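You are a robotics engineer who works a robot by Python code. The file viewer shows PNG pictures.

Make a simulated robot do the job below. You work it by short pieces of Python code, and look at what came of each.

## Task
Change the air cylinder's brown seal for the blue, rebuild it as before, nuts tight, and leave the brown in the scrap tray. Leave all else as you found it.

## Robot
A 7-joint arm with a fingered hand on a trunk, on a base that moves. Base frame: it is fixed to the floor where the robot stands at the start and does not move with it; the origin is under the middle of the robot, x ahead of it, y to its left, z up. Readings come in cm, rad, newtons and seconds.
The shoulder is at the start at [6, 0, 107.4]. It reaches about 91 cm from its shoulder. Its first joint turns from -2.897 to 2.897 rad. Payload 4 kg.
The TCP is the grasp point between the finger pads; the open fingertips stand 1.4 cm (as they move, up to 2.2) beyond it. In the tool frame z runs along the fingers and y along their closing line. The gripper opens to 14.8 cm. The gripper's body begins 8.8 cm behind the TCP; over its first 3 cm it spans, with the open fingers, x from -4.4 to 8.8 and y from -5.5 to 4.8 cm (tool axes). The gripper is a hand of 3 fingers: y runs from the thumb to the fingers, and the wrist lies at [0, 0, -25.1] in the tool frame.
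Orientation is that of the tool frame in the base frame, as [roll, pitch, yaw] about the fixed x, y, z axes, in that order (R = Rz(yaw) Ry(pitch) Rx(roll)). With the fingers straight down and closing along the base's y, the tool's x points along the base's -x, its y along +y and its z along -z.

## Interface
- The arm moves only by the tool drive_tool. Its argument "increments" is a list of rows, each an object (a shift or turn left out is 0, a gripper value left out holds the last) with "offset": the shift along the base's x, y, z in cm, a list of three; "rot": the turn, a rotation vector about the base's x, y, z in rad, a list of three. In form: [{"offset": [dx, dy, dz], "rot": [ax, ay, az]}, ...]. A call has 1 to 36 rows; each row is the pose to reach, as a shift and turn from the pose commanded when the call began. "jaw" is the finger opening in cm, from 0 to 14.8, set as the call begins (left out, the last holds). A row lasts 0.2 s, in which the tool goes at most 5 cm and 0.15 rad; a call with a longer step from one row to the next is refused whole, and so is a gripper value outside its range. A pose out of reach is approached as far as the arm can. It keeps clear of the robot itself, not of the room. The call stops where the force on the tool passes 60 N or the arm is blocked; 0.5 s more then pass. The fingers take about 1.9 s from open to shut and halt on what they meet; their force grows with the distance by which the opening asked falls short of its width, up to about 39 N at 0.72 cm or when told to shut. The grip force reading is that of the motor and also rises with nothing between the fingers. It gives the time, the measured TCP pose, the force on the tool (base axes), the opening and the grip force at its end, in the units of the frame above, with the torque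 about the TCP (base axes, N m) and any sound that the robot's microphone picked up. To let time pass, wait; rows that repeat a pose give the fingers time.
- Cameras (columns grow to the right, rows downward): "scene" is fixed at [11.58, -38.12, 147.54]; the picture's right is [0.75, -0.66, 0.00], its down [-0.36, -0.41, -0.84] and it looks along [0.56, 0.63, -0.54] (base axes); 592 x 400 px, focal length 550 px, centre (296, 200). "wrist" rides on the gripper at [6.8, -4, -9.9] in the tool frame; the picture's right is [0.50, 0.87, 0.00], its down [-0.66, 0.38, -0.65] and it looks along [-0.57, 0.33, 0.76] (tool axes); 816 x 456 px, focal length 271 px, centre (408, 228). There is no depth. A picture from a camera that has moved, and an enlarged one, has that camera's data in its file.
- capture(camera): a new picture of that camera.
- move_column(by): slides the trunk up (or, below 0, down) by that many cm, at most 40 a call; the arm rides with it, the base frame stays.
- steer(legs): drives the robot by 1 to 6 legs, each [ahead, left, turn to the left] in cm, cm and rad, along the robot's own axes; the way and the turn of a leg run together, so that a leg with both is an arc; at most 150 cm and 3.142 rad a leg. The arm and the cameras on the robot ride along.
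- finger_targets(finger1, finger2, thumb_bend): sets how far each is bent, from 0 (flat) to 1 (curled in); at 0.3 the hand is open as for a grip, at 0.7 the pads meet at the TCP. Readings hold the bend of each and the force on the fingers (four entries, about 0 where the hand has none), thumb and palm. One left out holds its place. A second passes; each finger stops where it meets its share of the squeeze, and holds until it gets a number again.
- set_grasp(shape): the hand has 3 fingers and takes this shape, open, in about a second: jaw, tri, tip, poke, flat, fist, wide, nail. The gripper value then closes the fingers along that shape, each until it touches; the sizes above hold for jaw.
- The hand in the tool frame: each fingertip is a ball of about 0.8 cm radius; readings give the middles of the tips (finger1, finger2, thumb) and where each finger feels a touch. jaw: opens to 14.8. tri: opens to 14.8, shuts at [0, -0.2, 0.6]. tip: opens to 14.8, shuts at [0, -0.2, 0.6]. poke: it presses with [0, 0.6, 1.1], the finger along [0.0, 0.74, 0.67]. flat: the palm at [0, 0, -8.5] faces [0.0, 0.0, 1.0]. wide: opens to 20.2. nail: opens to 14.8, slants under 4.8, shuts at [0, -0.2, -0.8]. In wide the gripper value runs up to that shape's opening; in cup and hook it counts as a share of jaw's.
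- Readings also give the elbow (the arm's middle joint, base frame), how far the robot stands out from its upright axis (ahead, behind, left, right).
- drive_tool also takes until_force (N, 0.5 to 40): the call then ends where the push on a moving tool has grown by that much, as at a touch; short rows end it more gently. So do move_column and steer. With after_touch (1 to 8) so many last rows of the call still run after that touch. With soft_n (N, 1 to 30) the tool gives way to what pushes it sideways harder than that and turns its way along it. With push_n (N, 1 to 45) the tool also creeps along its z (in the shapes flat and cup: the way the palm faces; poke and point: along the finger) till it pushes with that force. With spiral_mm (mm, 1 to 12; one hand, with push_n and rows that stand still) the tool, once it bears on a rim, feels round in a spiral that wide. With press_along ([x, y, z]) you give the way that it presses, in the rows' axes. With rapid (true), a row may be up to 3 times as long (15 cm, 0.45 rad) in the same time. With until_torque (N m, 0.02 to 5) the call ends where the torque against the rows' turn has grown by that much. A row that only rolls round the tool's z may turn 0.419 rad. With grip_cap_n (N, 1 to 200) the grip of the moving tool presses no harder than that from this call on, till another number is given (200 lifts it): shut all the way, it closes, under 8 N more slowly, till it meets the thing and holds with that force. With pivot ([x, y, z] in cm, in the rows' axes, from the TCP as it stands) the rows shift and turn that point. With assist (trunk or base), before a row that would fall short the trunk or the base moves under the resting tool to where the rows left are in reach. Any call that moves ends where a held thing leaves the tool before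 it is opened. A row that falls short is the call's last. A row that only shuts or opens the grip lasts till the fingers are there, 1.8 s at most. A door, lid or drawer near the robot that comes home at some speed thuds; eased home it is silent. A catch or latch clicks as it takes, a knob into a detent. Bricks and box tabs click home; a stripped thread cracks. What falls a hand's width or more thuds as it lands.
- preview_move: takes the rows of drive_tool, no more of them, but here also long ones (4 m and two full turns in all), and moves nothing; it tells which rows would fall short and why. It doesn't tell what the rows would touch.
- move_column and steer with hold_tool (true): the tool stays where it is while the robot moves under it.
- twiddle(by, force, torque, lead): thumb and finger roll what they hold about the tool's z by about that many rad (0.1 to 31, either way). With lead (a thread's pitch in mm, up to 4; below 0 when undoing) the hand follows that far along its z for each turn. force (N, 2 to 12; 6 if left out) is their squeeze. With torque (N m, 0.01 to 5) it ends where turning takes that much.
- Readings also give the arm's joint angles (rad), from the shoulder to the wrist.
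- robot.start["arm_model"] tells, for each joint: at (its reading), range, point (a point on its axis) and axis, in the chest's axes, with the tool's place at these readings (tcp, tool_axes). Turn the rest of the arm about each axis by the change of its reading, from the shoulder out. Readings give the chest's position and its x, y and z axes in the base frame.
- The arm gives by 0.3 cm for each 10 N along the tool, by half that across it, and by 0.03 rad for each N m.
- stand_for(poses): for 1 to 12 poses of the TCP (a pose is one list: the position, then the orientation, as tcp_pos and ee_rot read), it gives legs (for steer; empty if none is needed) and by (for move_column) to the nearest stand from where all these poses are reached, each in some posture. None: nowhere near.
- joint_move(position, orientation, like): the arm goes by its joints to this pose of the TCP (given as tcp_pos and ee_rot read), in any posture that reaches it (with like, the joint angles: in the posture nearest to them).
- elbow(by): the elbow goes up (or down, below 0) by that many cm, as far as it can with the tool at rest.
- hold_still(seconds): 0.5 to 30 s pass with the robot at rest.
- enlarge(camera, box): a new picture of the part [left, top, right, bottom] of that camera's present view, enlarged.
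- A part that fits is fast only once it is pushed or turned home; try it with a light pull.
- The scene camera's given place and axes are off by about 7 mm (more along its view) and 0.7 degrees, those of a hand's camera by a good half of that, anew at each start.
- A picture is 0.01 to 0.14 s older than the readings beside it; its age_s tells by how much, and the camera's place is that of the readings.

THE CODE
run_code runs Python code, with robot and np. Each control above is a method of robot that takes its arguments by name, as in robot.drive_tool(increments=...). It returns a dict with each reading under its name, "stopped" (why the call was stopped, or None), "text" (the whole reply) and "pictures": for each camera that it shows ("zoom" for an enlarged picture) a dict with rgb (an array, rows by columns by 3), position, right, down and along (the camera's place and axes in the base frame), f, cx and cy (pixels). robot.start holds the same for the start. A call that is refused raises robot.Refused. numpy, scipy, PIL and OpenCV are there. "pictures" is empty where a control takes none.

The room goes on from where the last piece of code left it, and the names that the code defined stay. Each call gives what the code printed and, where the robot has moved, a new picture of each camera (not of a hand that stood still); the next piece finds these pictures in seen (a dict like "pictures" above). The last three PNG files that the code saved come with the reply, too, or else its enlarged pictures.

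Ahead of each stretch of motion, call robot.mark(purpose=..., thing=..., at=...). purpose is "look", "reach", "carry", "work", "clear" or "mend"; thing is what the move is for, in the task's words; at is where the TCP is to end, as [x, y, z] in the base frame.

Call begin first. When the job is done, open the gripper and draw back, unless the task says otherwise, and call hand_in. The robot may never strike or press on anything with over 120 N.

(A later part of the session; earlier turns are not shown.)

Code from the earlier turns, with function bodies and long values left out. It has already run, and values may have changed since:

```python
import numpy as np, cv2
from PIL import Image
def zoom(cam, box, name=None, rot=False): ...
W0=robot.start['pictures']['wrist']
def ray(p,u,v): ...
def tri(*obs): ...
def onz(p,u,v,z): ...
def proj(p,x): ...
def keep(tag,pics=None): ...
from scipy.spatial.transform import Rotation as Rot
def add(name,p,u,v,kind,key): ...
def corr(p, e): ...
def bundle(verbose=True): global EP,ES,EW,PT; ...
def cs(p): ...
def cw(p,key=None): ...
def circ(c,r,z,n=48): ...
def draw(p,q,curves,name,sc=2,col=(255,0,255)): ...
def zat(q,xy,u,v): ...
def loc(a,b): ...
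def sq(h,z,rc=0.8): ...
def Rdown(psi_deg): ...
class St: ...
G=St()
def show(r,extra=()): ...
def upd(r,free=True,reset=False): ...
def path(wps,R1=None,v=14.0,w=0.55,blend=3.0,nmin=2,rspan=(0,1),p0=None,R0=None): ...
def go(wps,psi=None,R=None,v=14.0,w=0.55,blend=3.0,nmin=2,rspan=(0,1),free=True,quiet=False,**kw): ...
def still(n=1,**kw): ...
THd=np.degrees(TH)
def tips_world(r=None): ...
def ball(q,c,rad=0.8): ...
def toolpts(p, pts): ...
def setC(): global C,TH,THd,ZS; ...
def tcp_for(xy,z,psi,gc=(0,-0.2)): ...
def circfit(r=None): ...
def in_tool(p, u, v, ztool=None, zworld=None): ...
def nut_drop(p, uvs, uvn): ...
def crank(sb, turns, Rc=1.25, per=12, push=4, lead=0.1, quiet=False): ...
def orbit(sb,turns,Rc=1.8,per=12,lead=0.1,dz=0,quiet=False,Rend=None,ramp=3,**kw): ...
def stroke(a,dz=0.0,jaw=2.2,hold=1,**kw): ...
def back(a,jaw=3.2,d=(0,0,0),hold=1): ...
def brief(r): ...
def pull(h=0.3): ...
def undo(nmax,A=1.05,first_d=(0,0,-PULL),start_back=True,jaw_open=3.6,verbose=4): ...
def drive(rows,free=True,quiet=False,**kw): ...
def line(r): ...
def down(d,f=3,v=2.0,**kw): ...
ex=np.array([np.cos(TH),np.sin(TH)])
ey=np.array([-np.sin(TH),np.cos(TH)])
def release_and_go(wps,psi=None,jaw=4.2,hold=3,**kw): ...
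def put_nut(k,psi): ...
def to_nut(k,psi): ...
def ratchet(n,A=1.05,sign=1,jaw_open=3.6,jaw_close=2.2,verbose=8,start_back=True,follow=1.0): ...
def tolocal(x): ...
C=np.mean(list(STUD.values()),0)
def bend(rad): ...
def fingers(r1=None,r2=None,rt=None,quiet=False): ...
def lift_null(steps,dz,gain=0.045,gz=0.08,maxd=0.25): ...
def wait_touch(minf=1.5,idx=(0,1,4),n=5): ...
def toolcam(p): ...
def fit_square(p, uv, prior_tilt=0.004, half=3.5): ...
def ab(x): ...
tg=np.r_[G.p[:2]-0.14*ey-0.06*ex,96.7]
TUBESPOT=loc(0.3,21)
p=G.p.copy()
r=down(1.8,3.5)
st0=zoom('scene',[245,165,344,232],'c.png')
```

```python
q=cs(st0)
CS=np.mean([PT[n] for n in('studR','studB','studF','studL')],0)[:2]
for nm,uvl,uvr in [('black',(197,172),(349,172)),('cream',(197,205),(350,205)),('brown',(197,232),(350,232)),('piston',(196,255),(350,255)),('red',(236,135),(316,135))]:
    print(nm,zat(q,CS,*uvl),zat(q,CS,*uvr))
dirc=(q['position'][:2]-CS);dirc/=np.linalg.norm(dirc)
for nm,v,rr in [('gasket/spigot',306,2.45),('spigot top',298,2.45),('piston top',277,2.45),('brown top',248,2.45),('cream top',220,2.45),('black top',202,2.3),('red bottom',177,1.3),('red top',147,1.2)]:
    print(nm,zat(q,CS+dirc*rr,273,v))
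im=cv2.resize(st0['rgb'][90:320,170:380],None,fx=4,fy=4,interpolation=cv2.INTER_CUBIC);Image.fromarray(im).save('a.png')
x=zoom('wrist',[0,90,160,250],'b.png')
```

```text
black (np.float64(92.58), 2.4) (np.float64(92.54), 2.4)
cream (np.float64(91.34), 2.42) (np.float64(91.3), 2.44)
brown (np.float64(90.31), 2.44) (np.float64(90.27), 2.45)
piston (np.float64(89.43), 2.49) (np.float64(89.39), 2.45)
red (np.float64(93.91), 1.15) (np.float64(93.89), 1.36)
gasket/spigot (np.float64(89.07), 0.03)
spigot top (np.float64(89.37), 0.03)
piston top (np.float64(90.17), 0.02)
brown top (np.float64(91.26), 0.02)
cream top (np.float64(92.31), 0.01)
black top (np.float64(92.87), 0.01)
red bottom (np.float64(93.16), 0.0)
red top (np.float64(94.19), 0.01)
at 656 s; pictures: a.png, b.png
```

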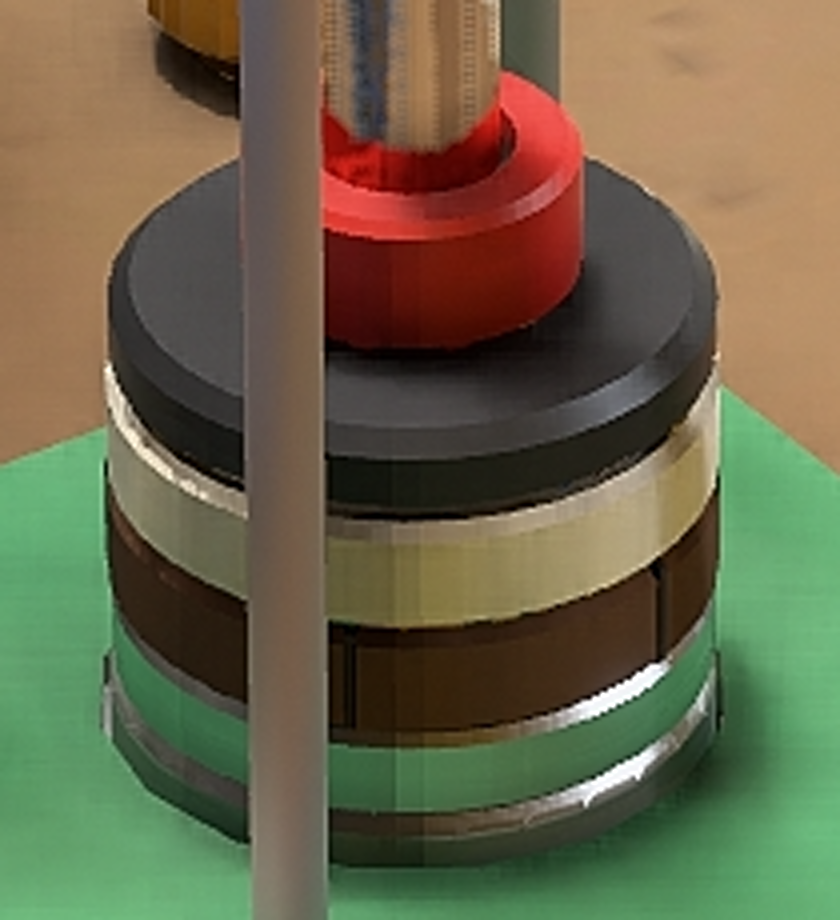

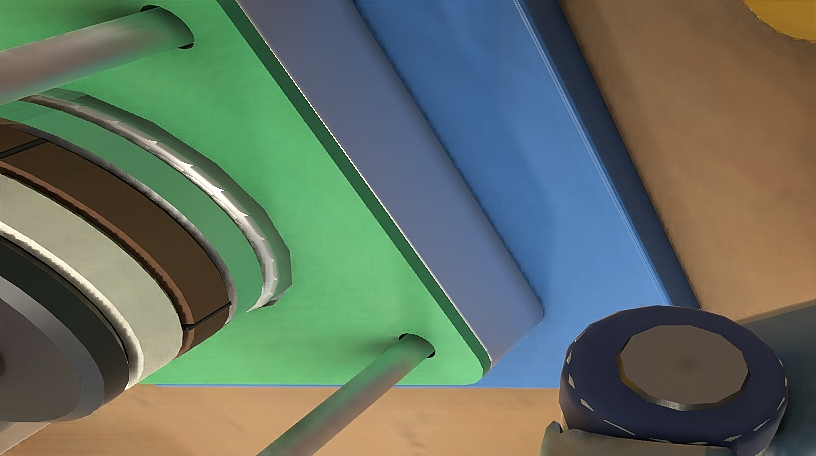

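```python
q=toolcam(W0)
ur=np.array([0.866,0.5,0]);ul=np.array([0.5,-0.866,0])
def pin(u,v,w=1.1):
    o,d=ray(q,u,v);x=o+d*(w-o@ul)/(d@ul);return np.array([x@ur,x[2]])
for r_,k,j in [(8.17,(632,216),(607,138)),(7.05,(650,216),(597,145)),(5.85,(637,216),(569,154)),(4.3,(607,216),(535,165)),(3.36,(580,216),(510,173)),(2.9,(570,218),(500,174)),(2.4,(553,220),(488,182)),(1.8,(541,223),(474,187))]:
    K=pin(*k);J=pin(*j);T=np.array([r_,0.6]);print(r_,K,J,'mid',np.linalg.norm(K-J).round(2),'dist',np.linalg.norm(J-T).round(2),'slant',np.degrees(np.arctan2(J[0]-T[0],T[1]-J[1])).round(0))
# palm outline from the scene camera
h=zoom('scene',[190,60,290,160],'a.png')
qq=cs(h);R_=Rot.from_euler('xyz',G.last['ee_rot']);P_=np.array(G.last['tcp_pos'])
def tc(r,z): t=np.linspace(0,2*np.pi,49);return P_+R_.apply(np.c_[r*np.cos(t),r*np.sin(t),np.full(49,z)])
draw(h,qq,[tc(4.6,-8.8),tc(4.6,-10.5),tc(3.5,-13.6)],'a.png',2)
```

```text
8.17 [ 6.61 -5.04] [ 7.68 -1.9 ] mid 3.31 dist 2.55 slant -11.0
7.05 [ 6.87 -5.2 ] [ 7.34 -2.02] mid 3.21 dist 2.64 slant 6.0
5.85 [ 6.69 -5.09] [ 6.6  -1.86] mid 3.22 dist 2.58 slant 17.0
4.3 [ 6.22 -4.79] [ 5.62 -1.66] mid 3.19 dist 2.61 slant 30.0
3.36 [ 5.75 -4.49] [ 4.82 -1.48] mid 3.15 dist 2.54 slant 35.0
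2.9 [ 5.53 -4.44] [ 4.52 -1.28] mid 3.32 dist 2.48 slant 41.0
2.4 [ 5.17 -4.29] [ 4.04 -1.43] mid 3.08 dist 2.6 slant 39.0
1.8 [ 4.88 -4.24] [ 3.52 -1.35] mid 3.2 dist 2.6 slant 41.0
at 656 s; pictures: a.png
```

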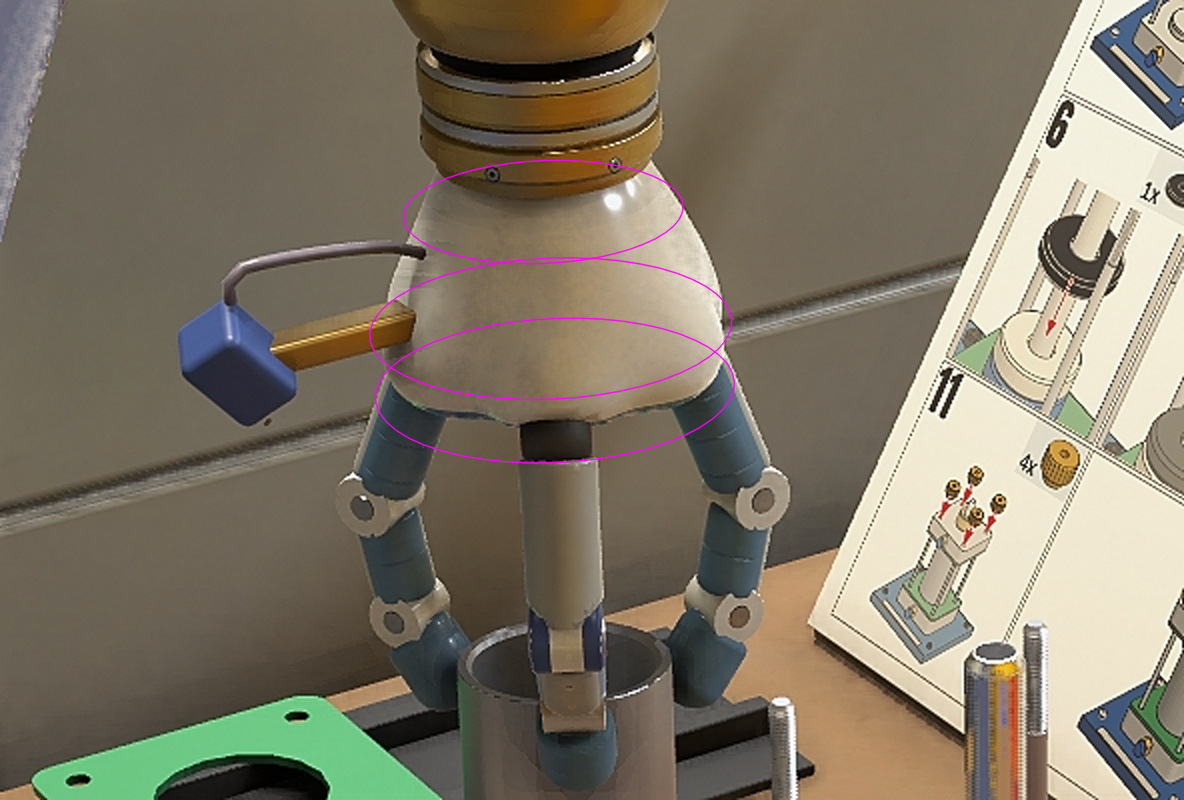

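```python
robot.mark(purpose='clear',thing='tube',at=[*G.p[:2],99])
r=drive([dict(offset=[0,0,-0.1])]*2,jaw=8.6,quiet=True);print(brief(r))
tube_rest=zoom('wrist',[200,60,620,340],'a.png');TUBE_REST=(G.p.copy(),G.R)
CC=np.array([67.85,28.44])
robot.mark(purpose='reach',thing='piston rod',at=[*CC,101.3])
p=G.p.copy()
r=go([[p[0],p[1],97.5]],v=10,quiet=True)
r=go([[*loc(0,17),107.5],[*CC,107.5],[*CC,101.3]],v=11,blend=[4,2],jaw=3.6,psi=143.6)
rod_home=zoom('wrist',[200,60,620,340],'b.png')
```

```text
t=656.5 F=[-0.2, -0.2, -0.4] Tz=0.0 gap=4.9 ff=[0.1, 0.1, 0.0, 0.0, 0.0, 0.0] r=3.72 c=[0.4  0.66] z=93.32 
t=661.3 p=[68.06, 28.59, 101.3] cmd=[ 67.89  28.47 101.3 ] rpy=[180.    0.1 143.9] F=[-0.1, -0.2, 0.7] T=[0.01, 0.04, -0.01] gap=3.59 ff=[0.0, 0.0, 0.0, 0.1] tips=[[2.14, 1.24, 0.6], [-2.26, 1.34, 0.55], [-0.05, -2.61, 0.59]] j7=-0.759
at 661 s; pictures: scene, wrist, a.png, b.png
```

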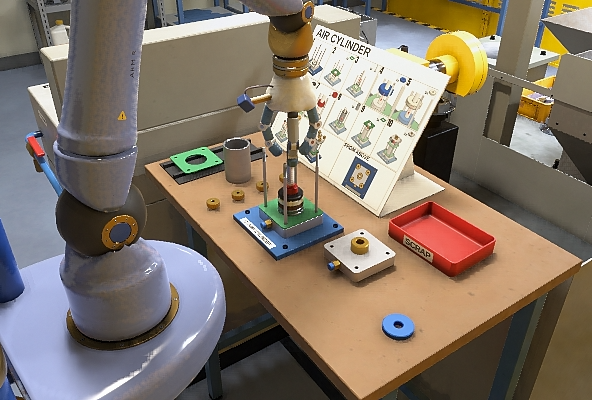

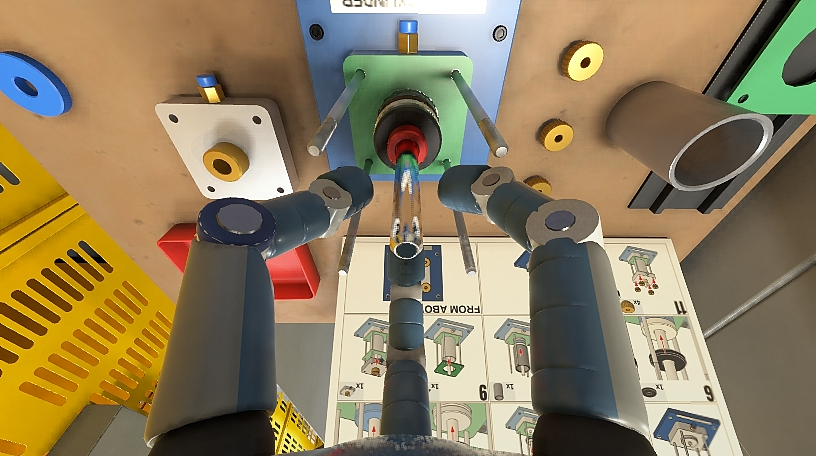

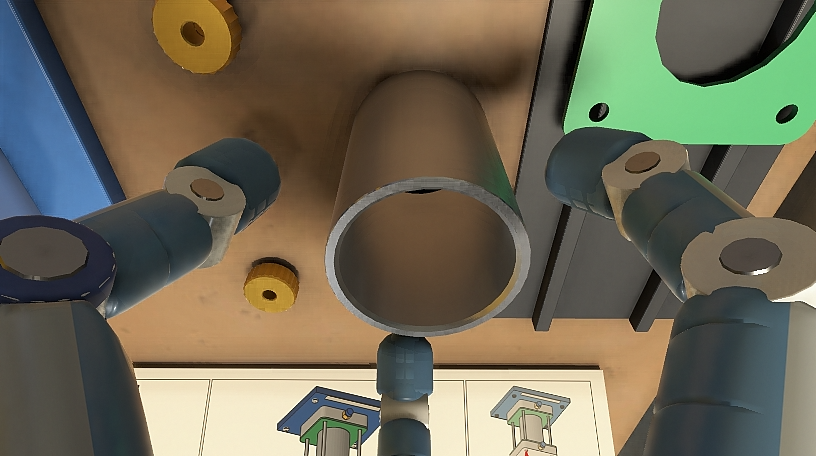

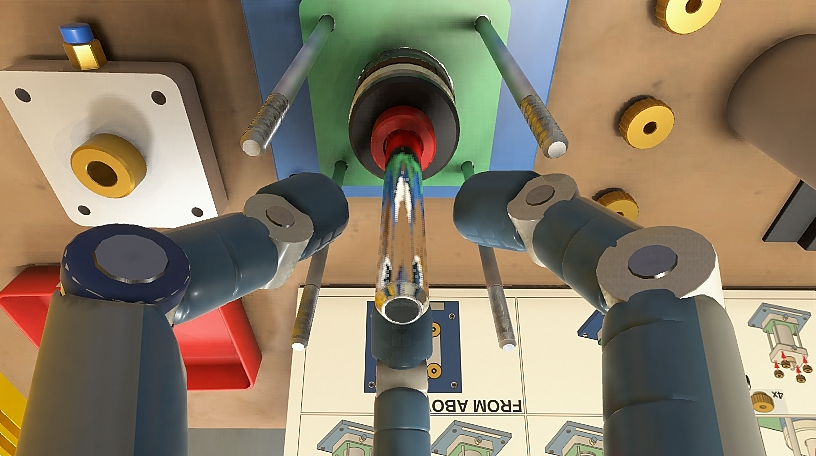

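```python
RODSPOT=loc(7,-29.5)
r=still(1,jaw=0.8,grip_cap_n=14,free=False);print(circfit())
wait_touch(5)
ROD_HOME=(G.p.copy(),G.R);rod_home=zoom('wrist',[200,60,620,340])
robot.mark(purpose='carry',thing='piston rod',at=[*RODSPOT,97.3])
ok=lift_null(1,1.0,gain=0.015) and lift_null(1,2.0,gain=0.015)
rod_mid=zoom('wrist',[290,50,530,185],'a.png')
k3=zoom('scene',[245,150,355,232],'c.png')
```

```text
t=662.6 p=[68.02, 28.63, 101.28] cmd=[ 67.89  28.47 101.3 ] rpy=[180.    0.1 143.9] F=[0.4, 0.1, 0.1] T=[0.03, 0.04, 0.02] gap=1.6 ff=[8.1, 5.8, 7.3, 0.1] tips=[[1.0, 0.6, 0.52], [-0.94, 0.63, 0.39], [-0.03, -1.33, 0.51]] j7=-0.757 mean force=[0.04, 0.28, 0.05] touch=[[0.58, 0.3, 0.49], [-0.51, 0.35, 0.38], [0.12, -0.76, 0.46]]
(array([ 0.02, -0.12]), np.float64(1.2148340548614025), np.float64(0.47333333333333333))
z=102.54 cmd=[ 67.89  28.47 102.3 ] yaw=143.9 F=[0.4, 0.01, -4.0] T=[0.01, 0.01, 0.0] ff=[10.4, 8.3, 9.9] tips=[[1.0, 0.6, 0.52], [-1.05, 0.45, 0.41], [0.05, -1.31, 0.42]] touch=[[0.56, 0.36, 0.54], [-0.59, 0.29, 0.37], [0.07, -0.76, 0.35]] 
z=104.39 cmd=[ 67.89  28.47 104.3 ] yaw=143.9 F=[-0.16, -0.04, -4.31] T=[-0.01, 0.03, 0.0] ff=[10.8, 8.6, 10.5] tips=[[1.13, 0.58, 0.47], [-1.05, 0.45, 0.41], [0.04, -1.31, 0.48]] touch=[[0.68, 0.32, 0.47], [-0.56, 0.32, 0.37], [0.12, -0.83, 0.48]]
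at 665 s; pictures: scene, wrist, a.png, c.png
```

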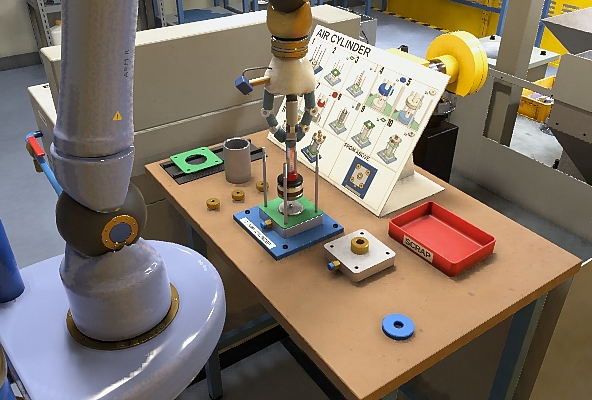

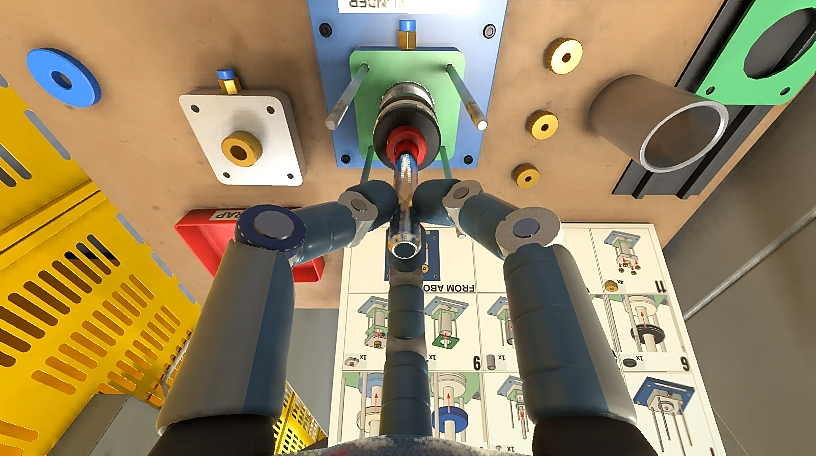

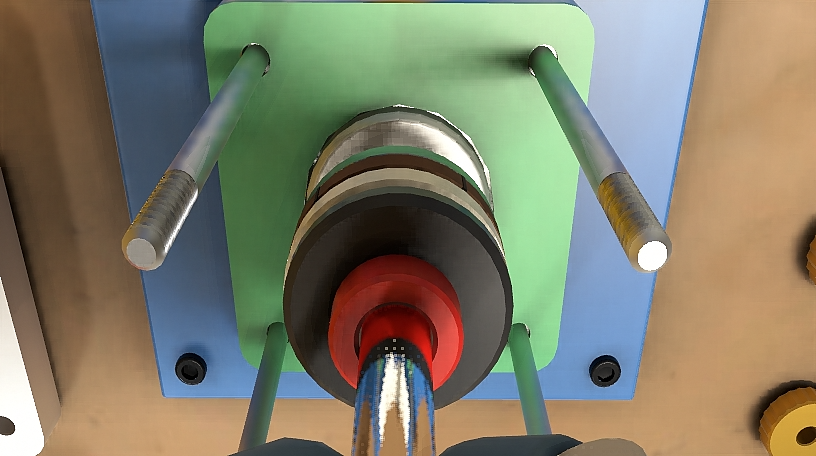

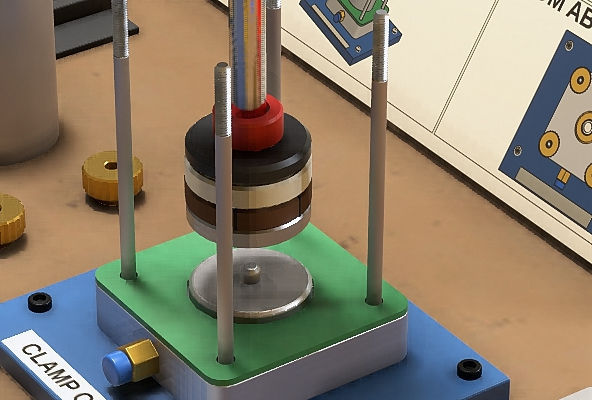

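```python
ROD_MID=(G.p.copy(),G.R)
p=G.p.copy()
r=go([[p[0],p[1],115.6],[*loc(4,-17),115],[*RODSPOT,108],[*RODSPOT,98.3]],v=9,blend=[0.8,6,4])
r=down(1.8,4)
ROD_PUT=(G.p.copy(),G.R)
x=zoom('wrist',[200,60,620,340],'a.png')
k3=zoom('scene',[370,190,500,320],'c.png')
```

```text
t=671.7 p=[71.49, -1.65, 98.33] cmd=[71.49 -1.62 98.3 ] rpy=[179.9  -0.1 143.9] F=[-0.1, 0.2, -3.8] T=[0.01, -0.05, -0.02] gap=1.62 ff=[10.9, 8.4, 11.6, 0.0] tips=[[1.13, 0.58, 0.47], [-1.05, 0.45, 0.41], [-0.03, -1.27, 0.36]] j7=-1.52 touch=[[0.62, 0.23, 0.49], [-0.5, 0.3, 0.4], [0.1, -0.81, 0.43]]
t=673.2 p=[71.54, -1.47, 97.16] cmd=[71.49 -1.62 97.16] rpy=[179.9   0.1 143.9] F=[-0.3, 0.0, -2.8] T=[0.0, 0.03, -0.01] gap=1.62 ff=[11.5, 8.8, 12.1, 0.1] tips=[[0.97, 0.58, 0.35], [-1.05, 0.45, 0.41], [-0.03, -1.27, 0.36]] j7=-1.52 touch=[[0.6, 0.16, 0.36], [-0.61, 0.18, 0.4], [0.11, -0.89, 0.4]] STOP:stopped in row 5: the force on the tool changed by as much as was asked; the commanded pos
at 673 s; pictures: scene, wrist, a.png, c.png
```

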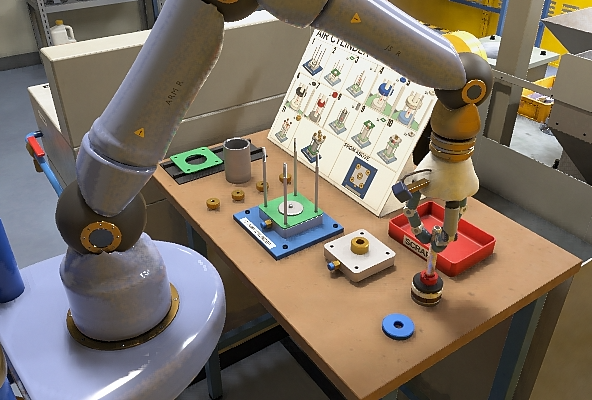

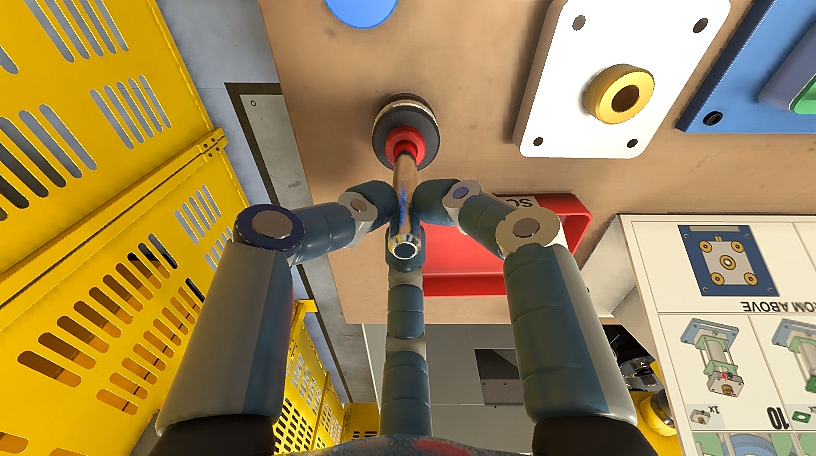

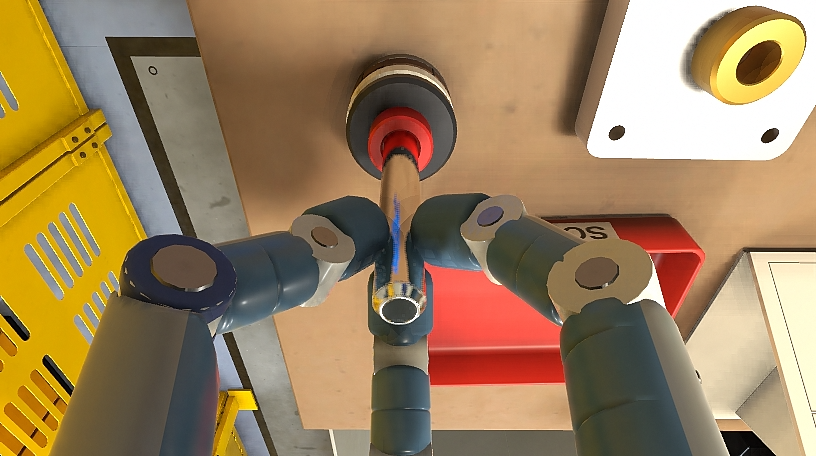

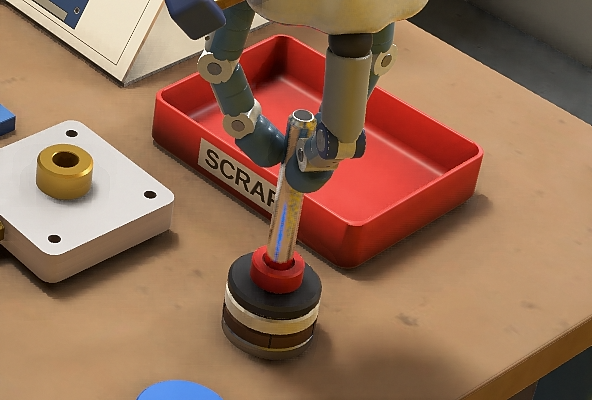

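```python
_r=[0.8,1.8,2.4,2.9,3.36,4.3,5.85,7.05,8.17]
_K=np.array([[4.4,-4.2],[4.88,-4.24],[5.2,-4.3],[5.5,-4.42],[5.75,-4.5],[6.22,-4.79],[6.69,-5.09],[6.87,-5.2],[6.61,-5.04]])
_J=np.array([[2.7,-1.2],[3.55,-1.3],[4.06,-1.38],[4.48,-1.38],[4.82,-1.48],[5.6,-1.66],[6.6,-1.86],[7.34,-2.0],[7.68,-1.9]])
FA=np.radians([30,150,270])
def hand_spheres(rs):
    P=[];Rr=[];N=[]
    for i,(a,r_) in enumerate(zip(FA,rs)):
        u=np.array([np.cos(a),np.sin(a),0]);f=lambda rz:u*rz[0]+np.array([0,0,rz[1]])
        K=[np.interp(r_,_r,_K[:,k]) for k in (0,1)];J=[np.interp(r_,_r,_J[:,k]) for k in (0,1)]
        ch=[f((3.2,-9.5)),f(K),f(J),f((r_,0.6))]
        for j in range(3):
            for t in np.linspace(0,1,7):
                P.append(ch[j]*(1-t)+ch[j+1]*t);Rr.append(1.15 if j<2 else 1.1-0.3*t);N.append(f'f{i}l{j}')
    for z in (-9.0,-10.5,-12,-13.5):
        for rr in (4.2,3,1.5):
            for a in np.linspace(0,2*np.pi,32,endpoint=False): P.append([rr*np.cos(a),rr*np.sin(a),z]);Rr.append(0.5);N.append('palm')
    for z in np.arange(-15,-26,-1.5): P.append([0,0,z]);Rr.append(3.6 if z>-20 else 4.8);N.append('wrist')
    for t in np.linspace(0,1,4): P.append(np.array([3.6,-2.1,-11])*(1-t)+t*np.array([7.3,-4.25,-10.7]));Rr.append(0.6+1.1*(t==1));N.append('cam')
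    return np.array(P,float),np.array(Rr),np.array(N)
def sd_cyl(X,c,r,z0,z1):
    d=np.c_[np.linalg.norm(X[:,:2]-c,axis=1)-r,np.maximum(z0-X[:,2],X[:,2]-z1)]
    return np.minimum(d.max(1),0)+np.linalg.norm(np.maximum(d,0),axis=1)
def sd_box(X,a0,a1,b0,b1,z1):
    a=(X[:,:2]-C)@ex;b=(X[:,:2]-C)@ey
    d=np.c_[np.maximum(a0-a,a-a1),np.maximum(b0-b,b-b1),X[:,2]-z1]
    return np.minimum(d.max(1),0)+np.linalg.norm(np.maximum(d,0),axis=1)
ZT=85.25
BLUE=np.array([62.4,-3.4])
def clear(p,R,rs,rod,stack=True):
    P,Rr,N=hand_spheres(rs);X=p+R.apply(P);out={}
    obs={'rod':sd_cyl(X,rod,0.7,ZT,ZT+14.1),'table':sd_box(X,-15.5,35,-39.5,38.5,ZT),'cap':sd_box(X,-2.8,8.9,-21.3,-11.7,ZT+2.85),'boss':sd_cyl(X,loc(4.1,-16.5),1.6,ZT,ZT+4.5),
         'tray':sd_box(X,14.2,27,-29.5,-12,ZT+3.4),'blue':sd_cyl(X,BLUE,2.45,ZT,ZT+1),'cyl':sd_box(X,-4.7,4.7,-4.7,4.7,101.8)}
    if stack: obs['stack']=np.minimum(sd_cyl(X,rod,2.45,ZT,ZT+3.65),sd_cyl(X,rod,1.3,ZT,ZT+4.85))
    for k,d in obs.items():
        d=d-Rr;j=d.argmin();out[k]=(round(float(d[j]),2),str(N[j]))
    return out
def pinch_pose(center,h,phi,az,tA,tB):
    tA=np.array(tA,float);tB=np.array(tB,float)
    c=(tA-tB)/np.linalg.norm(tA-tB);z=np.array([0,0,1.]);z=z-c*(z@c);z/=np.linalg.norm(z);n=np.cross(z,c)
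    ph=np.radians(phi);up=-z*np.cos(ph)+n*np.sin(ph);f=z*np.sin(ph)+n*np.cos(ph)
    fw=np.array([np.cos(np.radians(az)),np.sin(np.radians(az)),0]);uw=np.array([0,0,1.]);cw_=np.cross(uw,fw)
    R=Rot.from_matrix(np.c_[fw,cw_,uw]@np.c_[f,c,up].T)
    return np.r_[center,h]-R.apply((tA+tB)/2),R
def tipf(i,r_): return np.array([r_*np.cos(FA[i]),r_*np.sin(FA[i]),0.6])
ROD=G.p[:2]+G.R.apply([0,-0.12,0])[:2];print(ROD)
print('tray corner',tolocal(onz(cs(k3),349,224,ZT+3.3)),tolocal(onz(cs(k3),157,95,ZT+3.3)),tolocal(onz(cs(k3),482,152,ZT+3.3)))
for phi in (36,40,44):
  for rA,rB in ((5.2,1.7),(4.9,2.1)):
    p,R=pinch_pose(ROD,ZT+1.4,phi,THd,tipf(0,rA),tipf(2,rB))
    print(phi,rA,rB,p,clear(p,R,(rA+1.0,8.17,rB),ROD))
```

```text
[71.42 -1.72]
tray corner [ 13.8  -28.34  88.55] [ 13.49 -13.24  88.55] [ 25.15 -28.18  88.55]
36 5.2 1.7 [71.83 -3.72 87.86] {'rod': (0.34, 'palm'), 'table': (0.46, 'f0l2'), 'cap': (2.49, 'f0l1'), 'boss': (5.71, 'f0l1'), 'tray': (4.68, 'f1l2'), 'blue': (2.63, 'f2l1'), 'cyl': (19.08, 'f0l1'), 'stack': (-0.14, 'f2l2')}
36 4.9 2.1 [72.04 -3.37 87.98] {'rod': (0.13, 'palm'), 'table': (0.43, 'f0l2'), 'cap': (2.4, 'f0l1'), 'boss': (5.56, 'f0l1'), 'tray': (4.18, 'f1l2'), 'blue': (2.85, 'f2l1'), 'cyl': (18.93, 'f0l0'), 'stack': (-0.14, 'f2l2')}
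40 5.2 1.7 [71.75 -3.71 87.9 ] {'rod': (1.07, 'palm'), 'table': (0.45, 'f0l2'), 'cap': (2.48, 'f0l1'), 'boss': (5.7, 'f0l1'), 'tray': (5.0, 'f1l2'), 'blue': (2.32, 'f2l0'), 'cyl': (19.08, 'f0l1'), 'stack': (-0.14, 'f2l2')}
40 4.9 2.1 [71.94 -3.36 88.03] {'rod': (0.84, 'palm'), 'table': (0.41, 'f0l2'), 'cap': (2.4, 'f0l1'), 'boss': (5.56, 'f0l1'), 'tray': (4.56, 'f1l2'), 'blue': (2.55, 'f2l1'), 'cyl': (18.93, 'f0l0'), 'stack': (-0.14, 'f2l2')}
44 5.2 1.7 [71.66 -3.7  87.94] {'rod': (1.61, 'f2l2'), 'table': (0.44, 'f0l2'), 'cap': (2.48, 'f0l1'), 'boss': (5.7, 'f0l1'), 'tray': (5.36, 'f1l2'), 'blue': (1.98, 'f2l0'), 'cyl': (19.08, 'f0l1'), 'stack': (-0.14, 'f2l2')}
44 4.9 2.1 [71.84 -3.35 88.08] {'rod': (0.96, 'f1l0'), 'table': (0.4, 'f0l2'), 'cap': (2.39, 'f0l1'), 'boss': (5.57, 'f0l1'), 'tray': (4.96, 'f1l2'), 'blue': (2.22, 'f2l0'), 'cyl': (18.93, 'f0l0'), 'stack': (-0.14, 'f2l2')}
at 673 s; pictures: none, as the robot has not moved
```

```python
PHI=41;rA,rB=5.2,1.7
pP,RP=pinch_pose(ROD-0.35*ey,ZT+1.45,PHI,THd,tipf(0,rA),tipf(2,rB))
print(pP,np.degrees(RP.as_euler('xyz')))
def check(rows,rs,rod,stack=True,p0=None,R0=None):
    p0=G.p if p0 is None else p0;R0=G.R if R0 is None else R0;m={};prev=dict(offset=[0,0,0],rot=[0,0,0])
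    for i,w in enumerate(rows):
        for t in (0.5,1):
            o=np.array(prev['offset'])*(1-t)+t*np.array(w.get('offset',[0,0,0]));ro=np.array(prev.get('rot',[0,0,0]))*(1-t)+t*np.array(w.get('rot',[0,0,0]))
            c=clear(p0+o,Rot.from_rotvec(ro)*R0,rs,rod,stack)
            for k,v in c.items():
                if k not in m or v[0]<m[k][0]: m[k]=(*v,i)
        prev=w
    return m
for mid,rs_ in (([pP[0]-1.5,pP[1]-0.3,96.5],(0,0.55)),([pP[0]-2.5,pP[1]-0.5,96.5],(0,0.6)),([pP[0]-1,pP[1]-0.5,97],(0,0.5))):
    rows=path([mid,pP+[0,0,3],pP+[0,0,1.5]],RP,v=6,blend=[2.5,1],rspan=rs_,w=0.4)
    print(len(rows),check(rows,(6.5,8.17,1.9),ROD))
print(robot.preview_move(increments=rows)['text'])
```

```text
[71.68 -4.05 87.96] [147.84  26.94 119.18]
13 {'rod': (0.45, 'f2l2', 0), 'table': (1.95, 'f0l2', 12), 'cap': (3.02, 'f0l1', 12), 'boss': (5.89, 'f0l1', 12), 'tray': (6.44, 'f1l2', 12), 'blue': (3.47, 'f2l1', 12), 'cyl': (17.75, 'f0l1', 0), 'stack': (0.35, 'f2l2', 11)}
12 {'rod': (0.48, 'f2l2', 0), 'table': (1.95, 'f0l2', 11), 'cap': (3.02, 'f0l1', 11), 'boss': (5.89, 'f0l1', 11), 'tray': (6.44, 'f1l2', 11), 'blue': (3.47, 'f2l1', 11), 'cyl': (17.76, 'f0l1', 0), 'stack': (0.35, 'f2l2', 10)}
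14 {'rod': (0.43, 'f2l2', 0), 'table': (1.95, 'f0l2', 13), 'cap': (3.02, 'f0l1', 13), 'boss': (5.89, 'f0l1', 13), 'tray': (6.44, 'f1l2', 13), 'blue': (3.47, 'f2l1', 13), 'cyl': (17.75, 'f0l1', 0), 'stack': (0.35, 'f2l2', 12)}
every row is in reach
fingertips at the last pose, as now bent (base frame): [[71.9, -2.9, 89.2], [72.7, -4.5, 90.0], [71.1, -4.9, 88.7]]
at 673 s; pictures: scene, wrist
```

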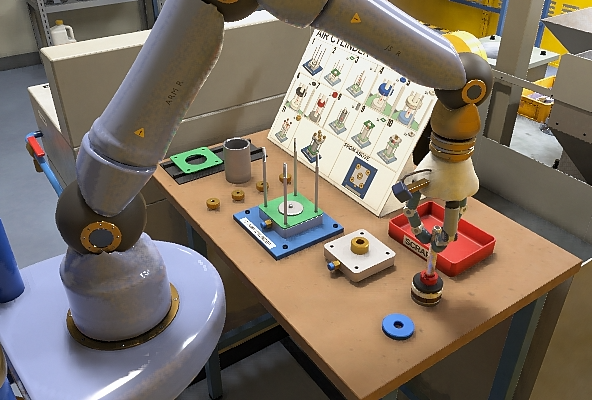

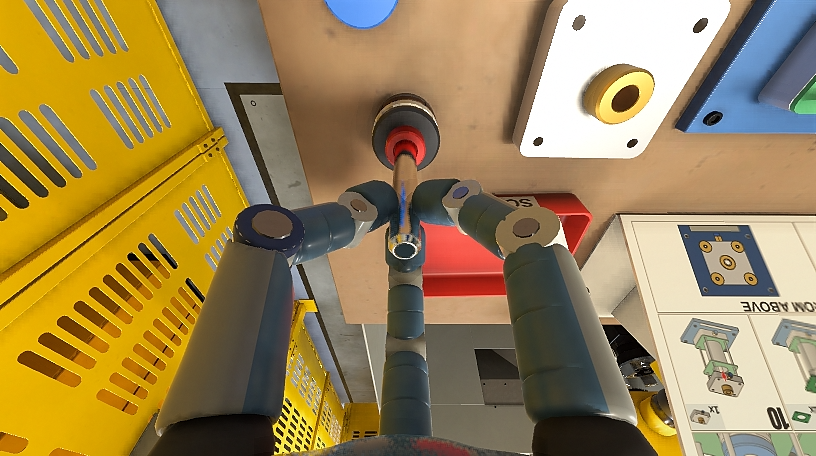

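```python
robot.mark(purpose='clear',thing='piston rod',at=list(G.p))
r=drive([dict(offset=[0,0,-0.08])]*2,jaw=2.3,quiet=True);print(line(r))
r=fingers(6.5,8.17,1.8)
T=np.array(r['fingertips']);rB=float(np.linalg.norm(T[2,:2]))
rA=(-rB+np.sqrt(rB**2-4*(rB**2-6.2**2)))/2;print(rA,rB)
pP,RP=pinch_pose(ROD-0.35*ey,ZT+1.45,PHI,THd,tipf(0,rA),T[2])
rows=path([[pP[0]-1.5,pP[1]-0.3,96.5],pP+[0,0,4],pP+[0,0,2.2]],RP,v=6,blend=[2.5,1],rspan=(0,0.55),w=0.4)
m=check(rows,np.linalg.norm(T[:,:2],axis=1),ROD);print(m)
if min(v[0] for v in m.values())>0.1:
    robot.mark(purpose='reach',thing='brown seal',at=list(pP))
    r=drive(rows)
x=zoom('wrist',[300,130,620,309],'a.png')
k3=zoom('scene',[370,220,500,320],'c.png')
```

```text
t=674.3 p=[71.51, -1.45, 97.11] cmd=[71.49 -1.56 97.09] rpy=[180.    0.1 143.9] F=[0.8, 0.9, -0.2] T=[0.0, 0.05, 0.0] gap=2.02 ff=[0.0, 0.0, 0.1, 0.0] tips=[[1.39, 0.63, 0.51], [-1.25, 0.66, 0.37], [-0.04, -1.59, 0.48]] j7=-1.518
t=675.6 p=[71.52, -1.46, 97.12] cmd=[71.49 -1.56 97.09] rpy=[180.    0.1 143.9] F=[-1.0, 0.6, -0.5] T=[-0.01, 0.02, -0.03] gap=4.24 ff=[0.0, 0.0, 0.0, 0.1] tips=[[3.83, 2.2, 0.94], [-4.13, 2.34, 1.03], [0.11, -1.94, 0.57]] j7=-1.518 mean force=[-0.06, 0.03, 0.01] 0.1 [0.49, 0.48, 0.64]
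4.9957047457413175 1.9431160541768986
{'rod': (0.42, 'f2l2', 0), 'table': (2.88, 'f2l2', 12), 'cap': (4.36, 'f0l1', 12), 'boss': (6.96, 'f0l1', 12), 'tray': (5.17, 'f1l2', 12), 'blue': (4.28, 'f2l1', 12), 'cyl': (18.34, 'f0l0', 0), 'stack': (-0.69, 'f0l2', 12)}
at 676 s; pictures: scene, wrist, a.png, c.png
```

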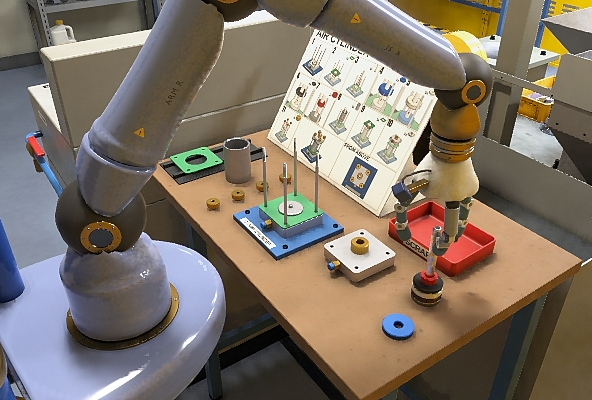

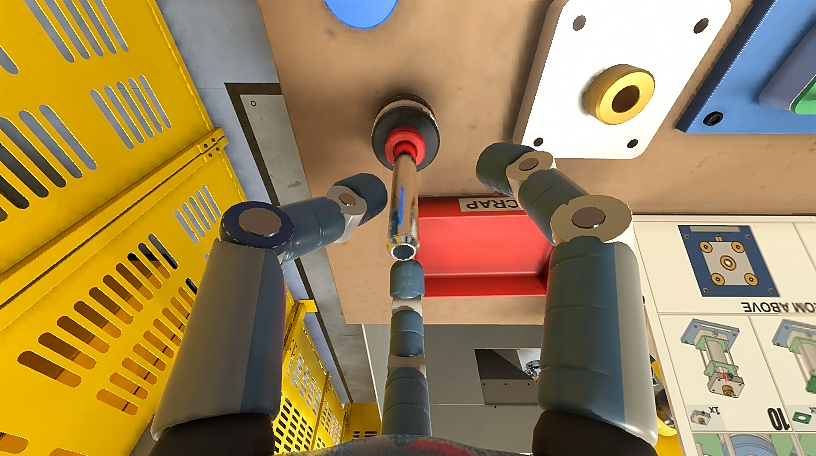

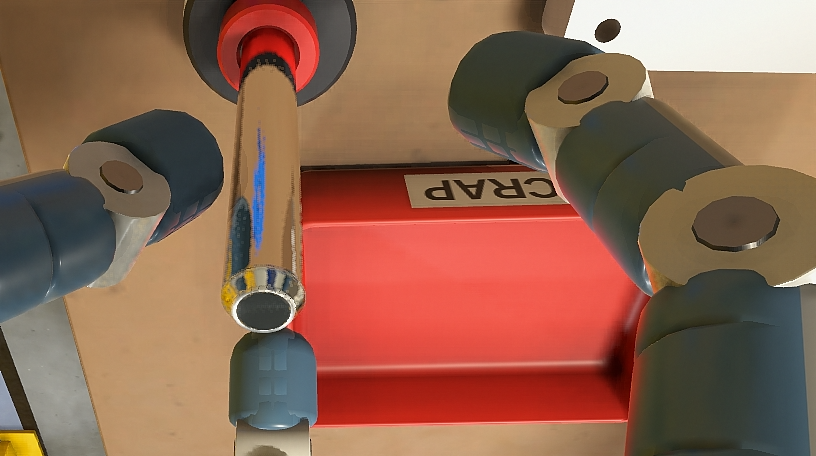

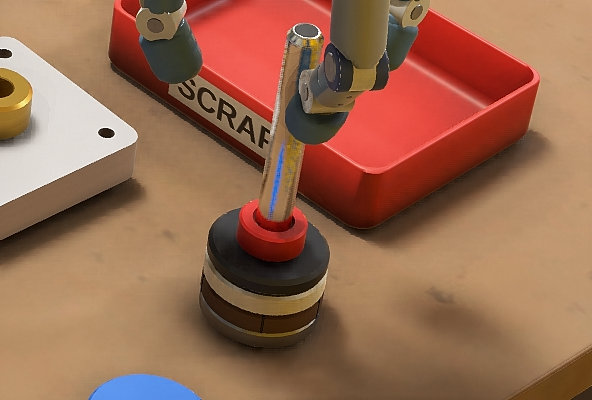

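```python
rows=path([[pP[0]-1.5,pP[1]-0.3,96.5],pP+[0,0,4.2]],RP,v=5,blend=[2.5],rspan=(0,0.8),w=0.4)
print(check(rows,np.linalg.norm(T[:,:2],axis=1),ROD),check(rows,(6.5,8.17,1.9),ROD))
robot.mark(purpose='reach',thing='brown seal',at=list(pP))
r=drive(rows)
x=zoom('wrist',[300,60,620,309],'a.png')
k3=zoom('scene',[370,220,500,320],'c.png')
```

```text
{'rod': (0.44, 'f2l2', 0), 'table': (4.88, 'f2l2', 9), 'cap': (5.47, 'f0l1', 9), 'boss': (7.53, 'f0l1', 9), 'tray': (6.71, 'f1l2', 9), 'blue': (5.85, 'f2l1', 9), 'cyl': (18.36, 'f0l0', 0), 'stack': (0.45, 'f0l2', 9)} {'rod': (0.39, 'f2l2', 0), 'table': (4.58, 'f0l2', 9), 'cap': (4.06, 'f0l2', 9), 'boss': (6.28, 'f0l1', 9), 'tray': (7.04, 'f0l2', 9), 'blue': (5.87, 'f2l1', 9), 'cyl': (17.7, 'f0l1', 0), 'stack': (1.48, 'f2l2', 9)}
t=678.1 p=[71.91, -3.81, 92.5] cmd=[71.87 -3.85 92.32] rpy=[149.1  28.1 122.1] F=[-0.7, -1.1, 0.6] T=[0.0, 0.0, 0.0] gap=6.13 ff=[0.1, 0.1, 0.0, 0.0] tips=[[5.53, 3.2, 0.49], [-7.1, 4.09, 0.66], [0.11, -1.94, 0.57]] j7=-2.986
at 678 s; pictures: scene, wrist, a.png, c.png
```

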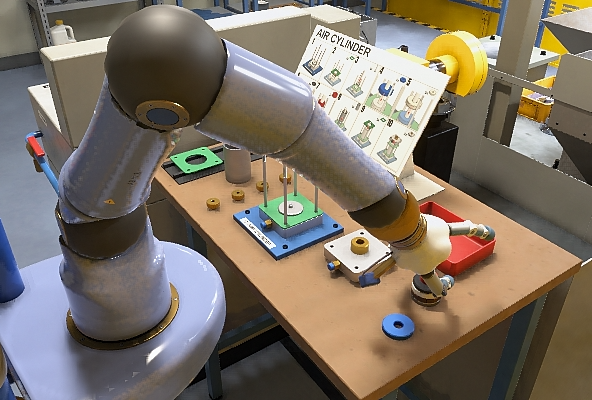

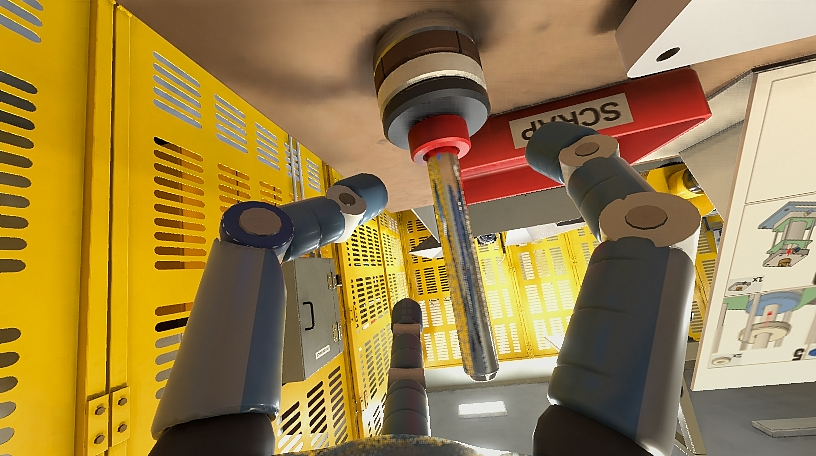

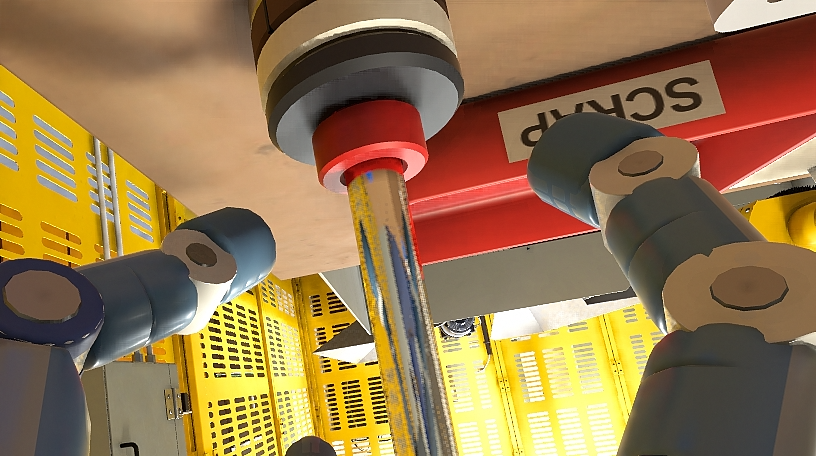

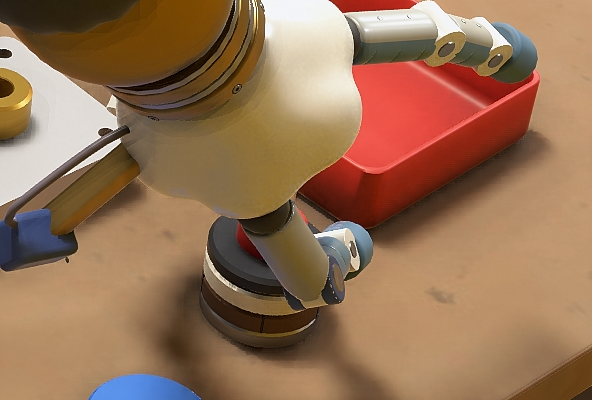

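```python
print(G.last['joint angles'],G.last['elbow'],np.degrees(G.R.as_euler('xyz')),np.degrees(RP.as_euler('xyz')))
print(robot.preview_move(increments=[dict(offset=[0,0,-2]),dict(offset=[0,0,-4.3])])['text'])
print(robot.preview_move(increments=[dict(offset=[0,0,z]) for z in (-4.3,0,4,8,10.5)])['text'])
AM=robot.start['arm_model']
def fk(qj):
    T=np.eye(4)
    for a0,a,pt,axs in zip(AM['at'],qj,AM['point'],AM['axis']):
        axs=np.array(axs)/np.linalg.norm(axs);Rm=Rot.from_rotvec(axs*(a-a0)).as_matrix();M=np.eye(4);M[:3,:3]=Rm;M[:3,3]=np.array(pt)-Rm@np.array(pt);T=T@M
    p=T[:3,:3]@np.array(AM['tcp'])+T[:3,3];R=T[:3,:3]@np.array(AM['tool_axes']).T
    Rc=Rot.from_euler('z',0.0057*0-0.004).as_matrix()
    return np.array([24.67,22.72,107.35])+Rc@p,Rot.from_matrix(Rc@R)
pf,Rf=fk(G.last['joint angles']);print(pf,np.degrees(Rf.as_euler('xyz')))
sw=zoom('wrist',[340,0,540,112],'a.png')
cv=[circ(ROD,2.45,ZT+h) for h in (0.85,1.85,2.85)]+[circ(ROD,0.5,ZT+14.1)]
draw(sw,cw(sw),cv,'a.png',1.5)
Wt=seen['wrist'];draw(Wt,cw(Wt),cv+[ball(cw(Wt),t) for t in tips_world()],'b.png',1.5)
```

```text
[1.684, 0.66, 1.084, 2.239, 1.382, -0.101, -2.986] [30.99, 0.23, 133.02] [148.95  28.22 121.99] [148.94  28.23 121.98]
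every row is in reach
fingertips at the last pose, as now bent (base frame): [[71.6, 2.4, 86.5], [78.0, -6.5, 92.9], [71.1, -5.2, 86.8]]
every row is in reach
fingertips at the last pose, as now bent (base frame): [[71.6, 2.4, 101.3], [78.0, -6.5, 107.7], [71.1, -5.2, 101.6]]
[71.9  -3.8  92.46] [149.06  28.14 122.08]
at 678 s; pictures: scene, wrist, a.png, b.png
```

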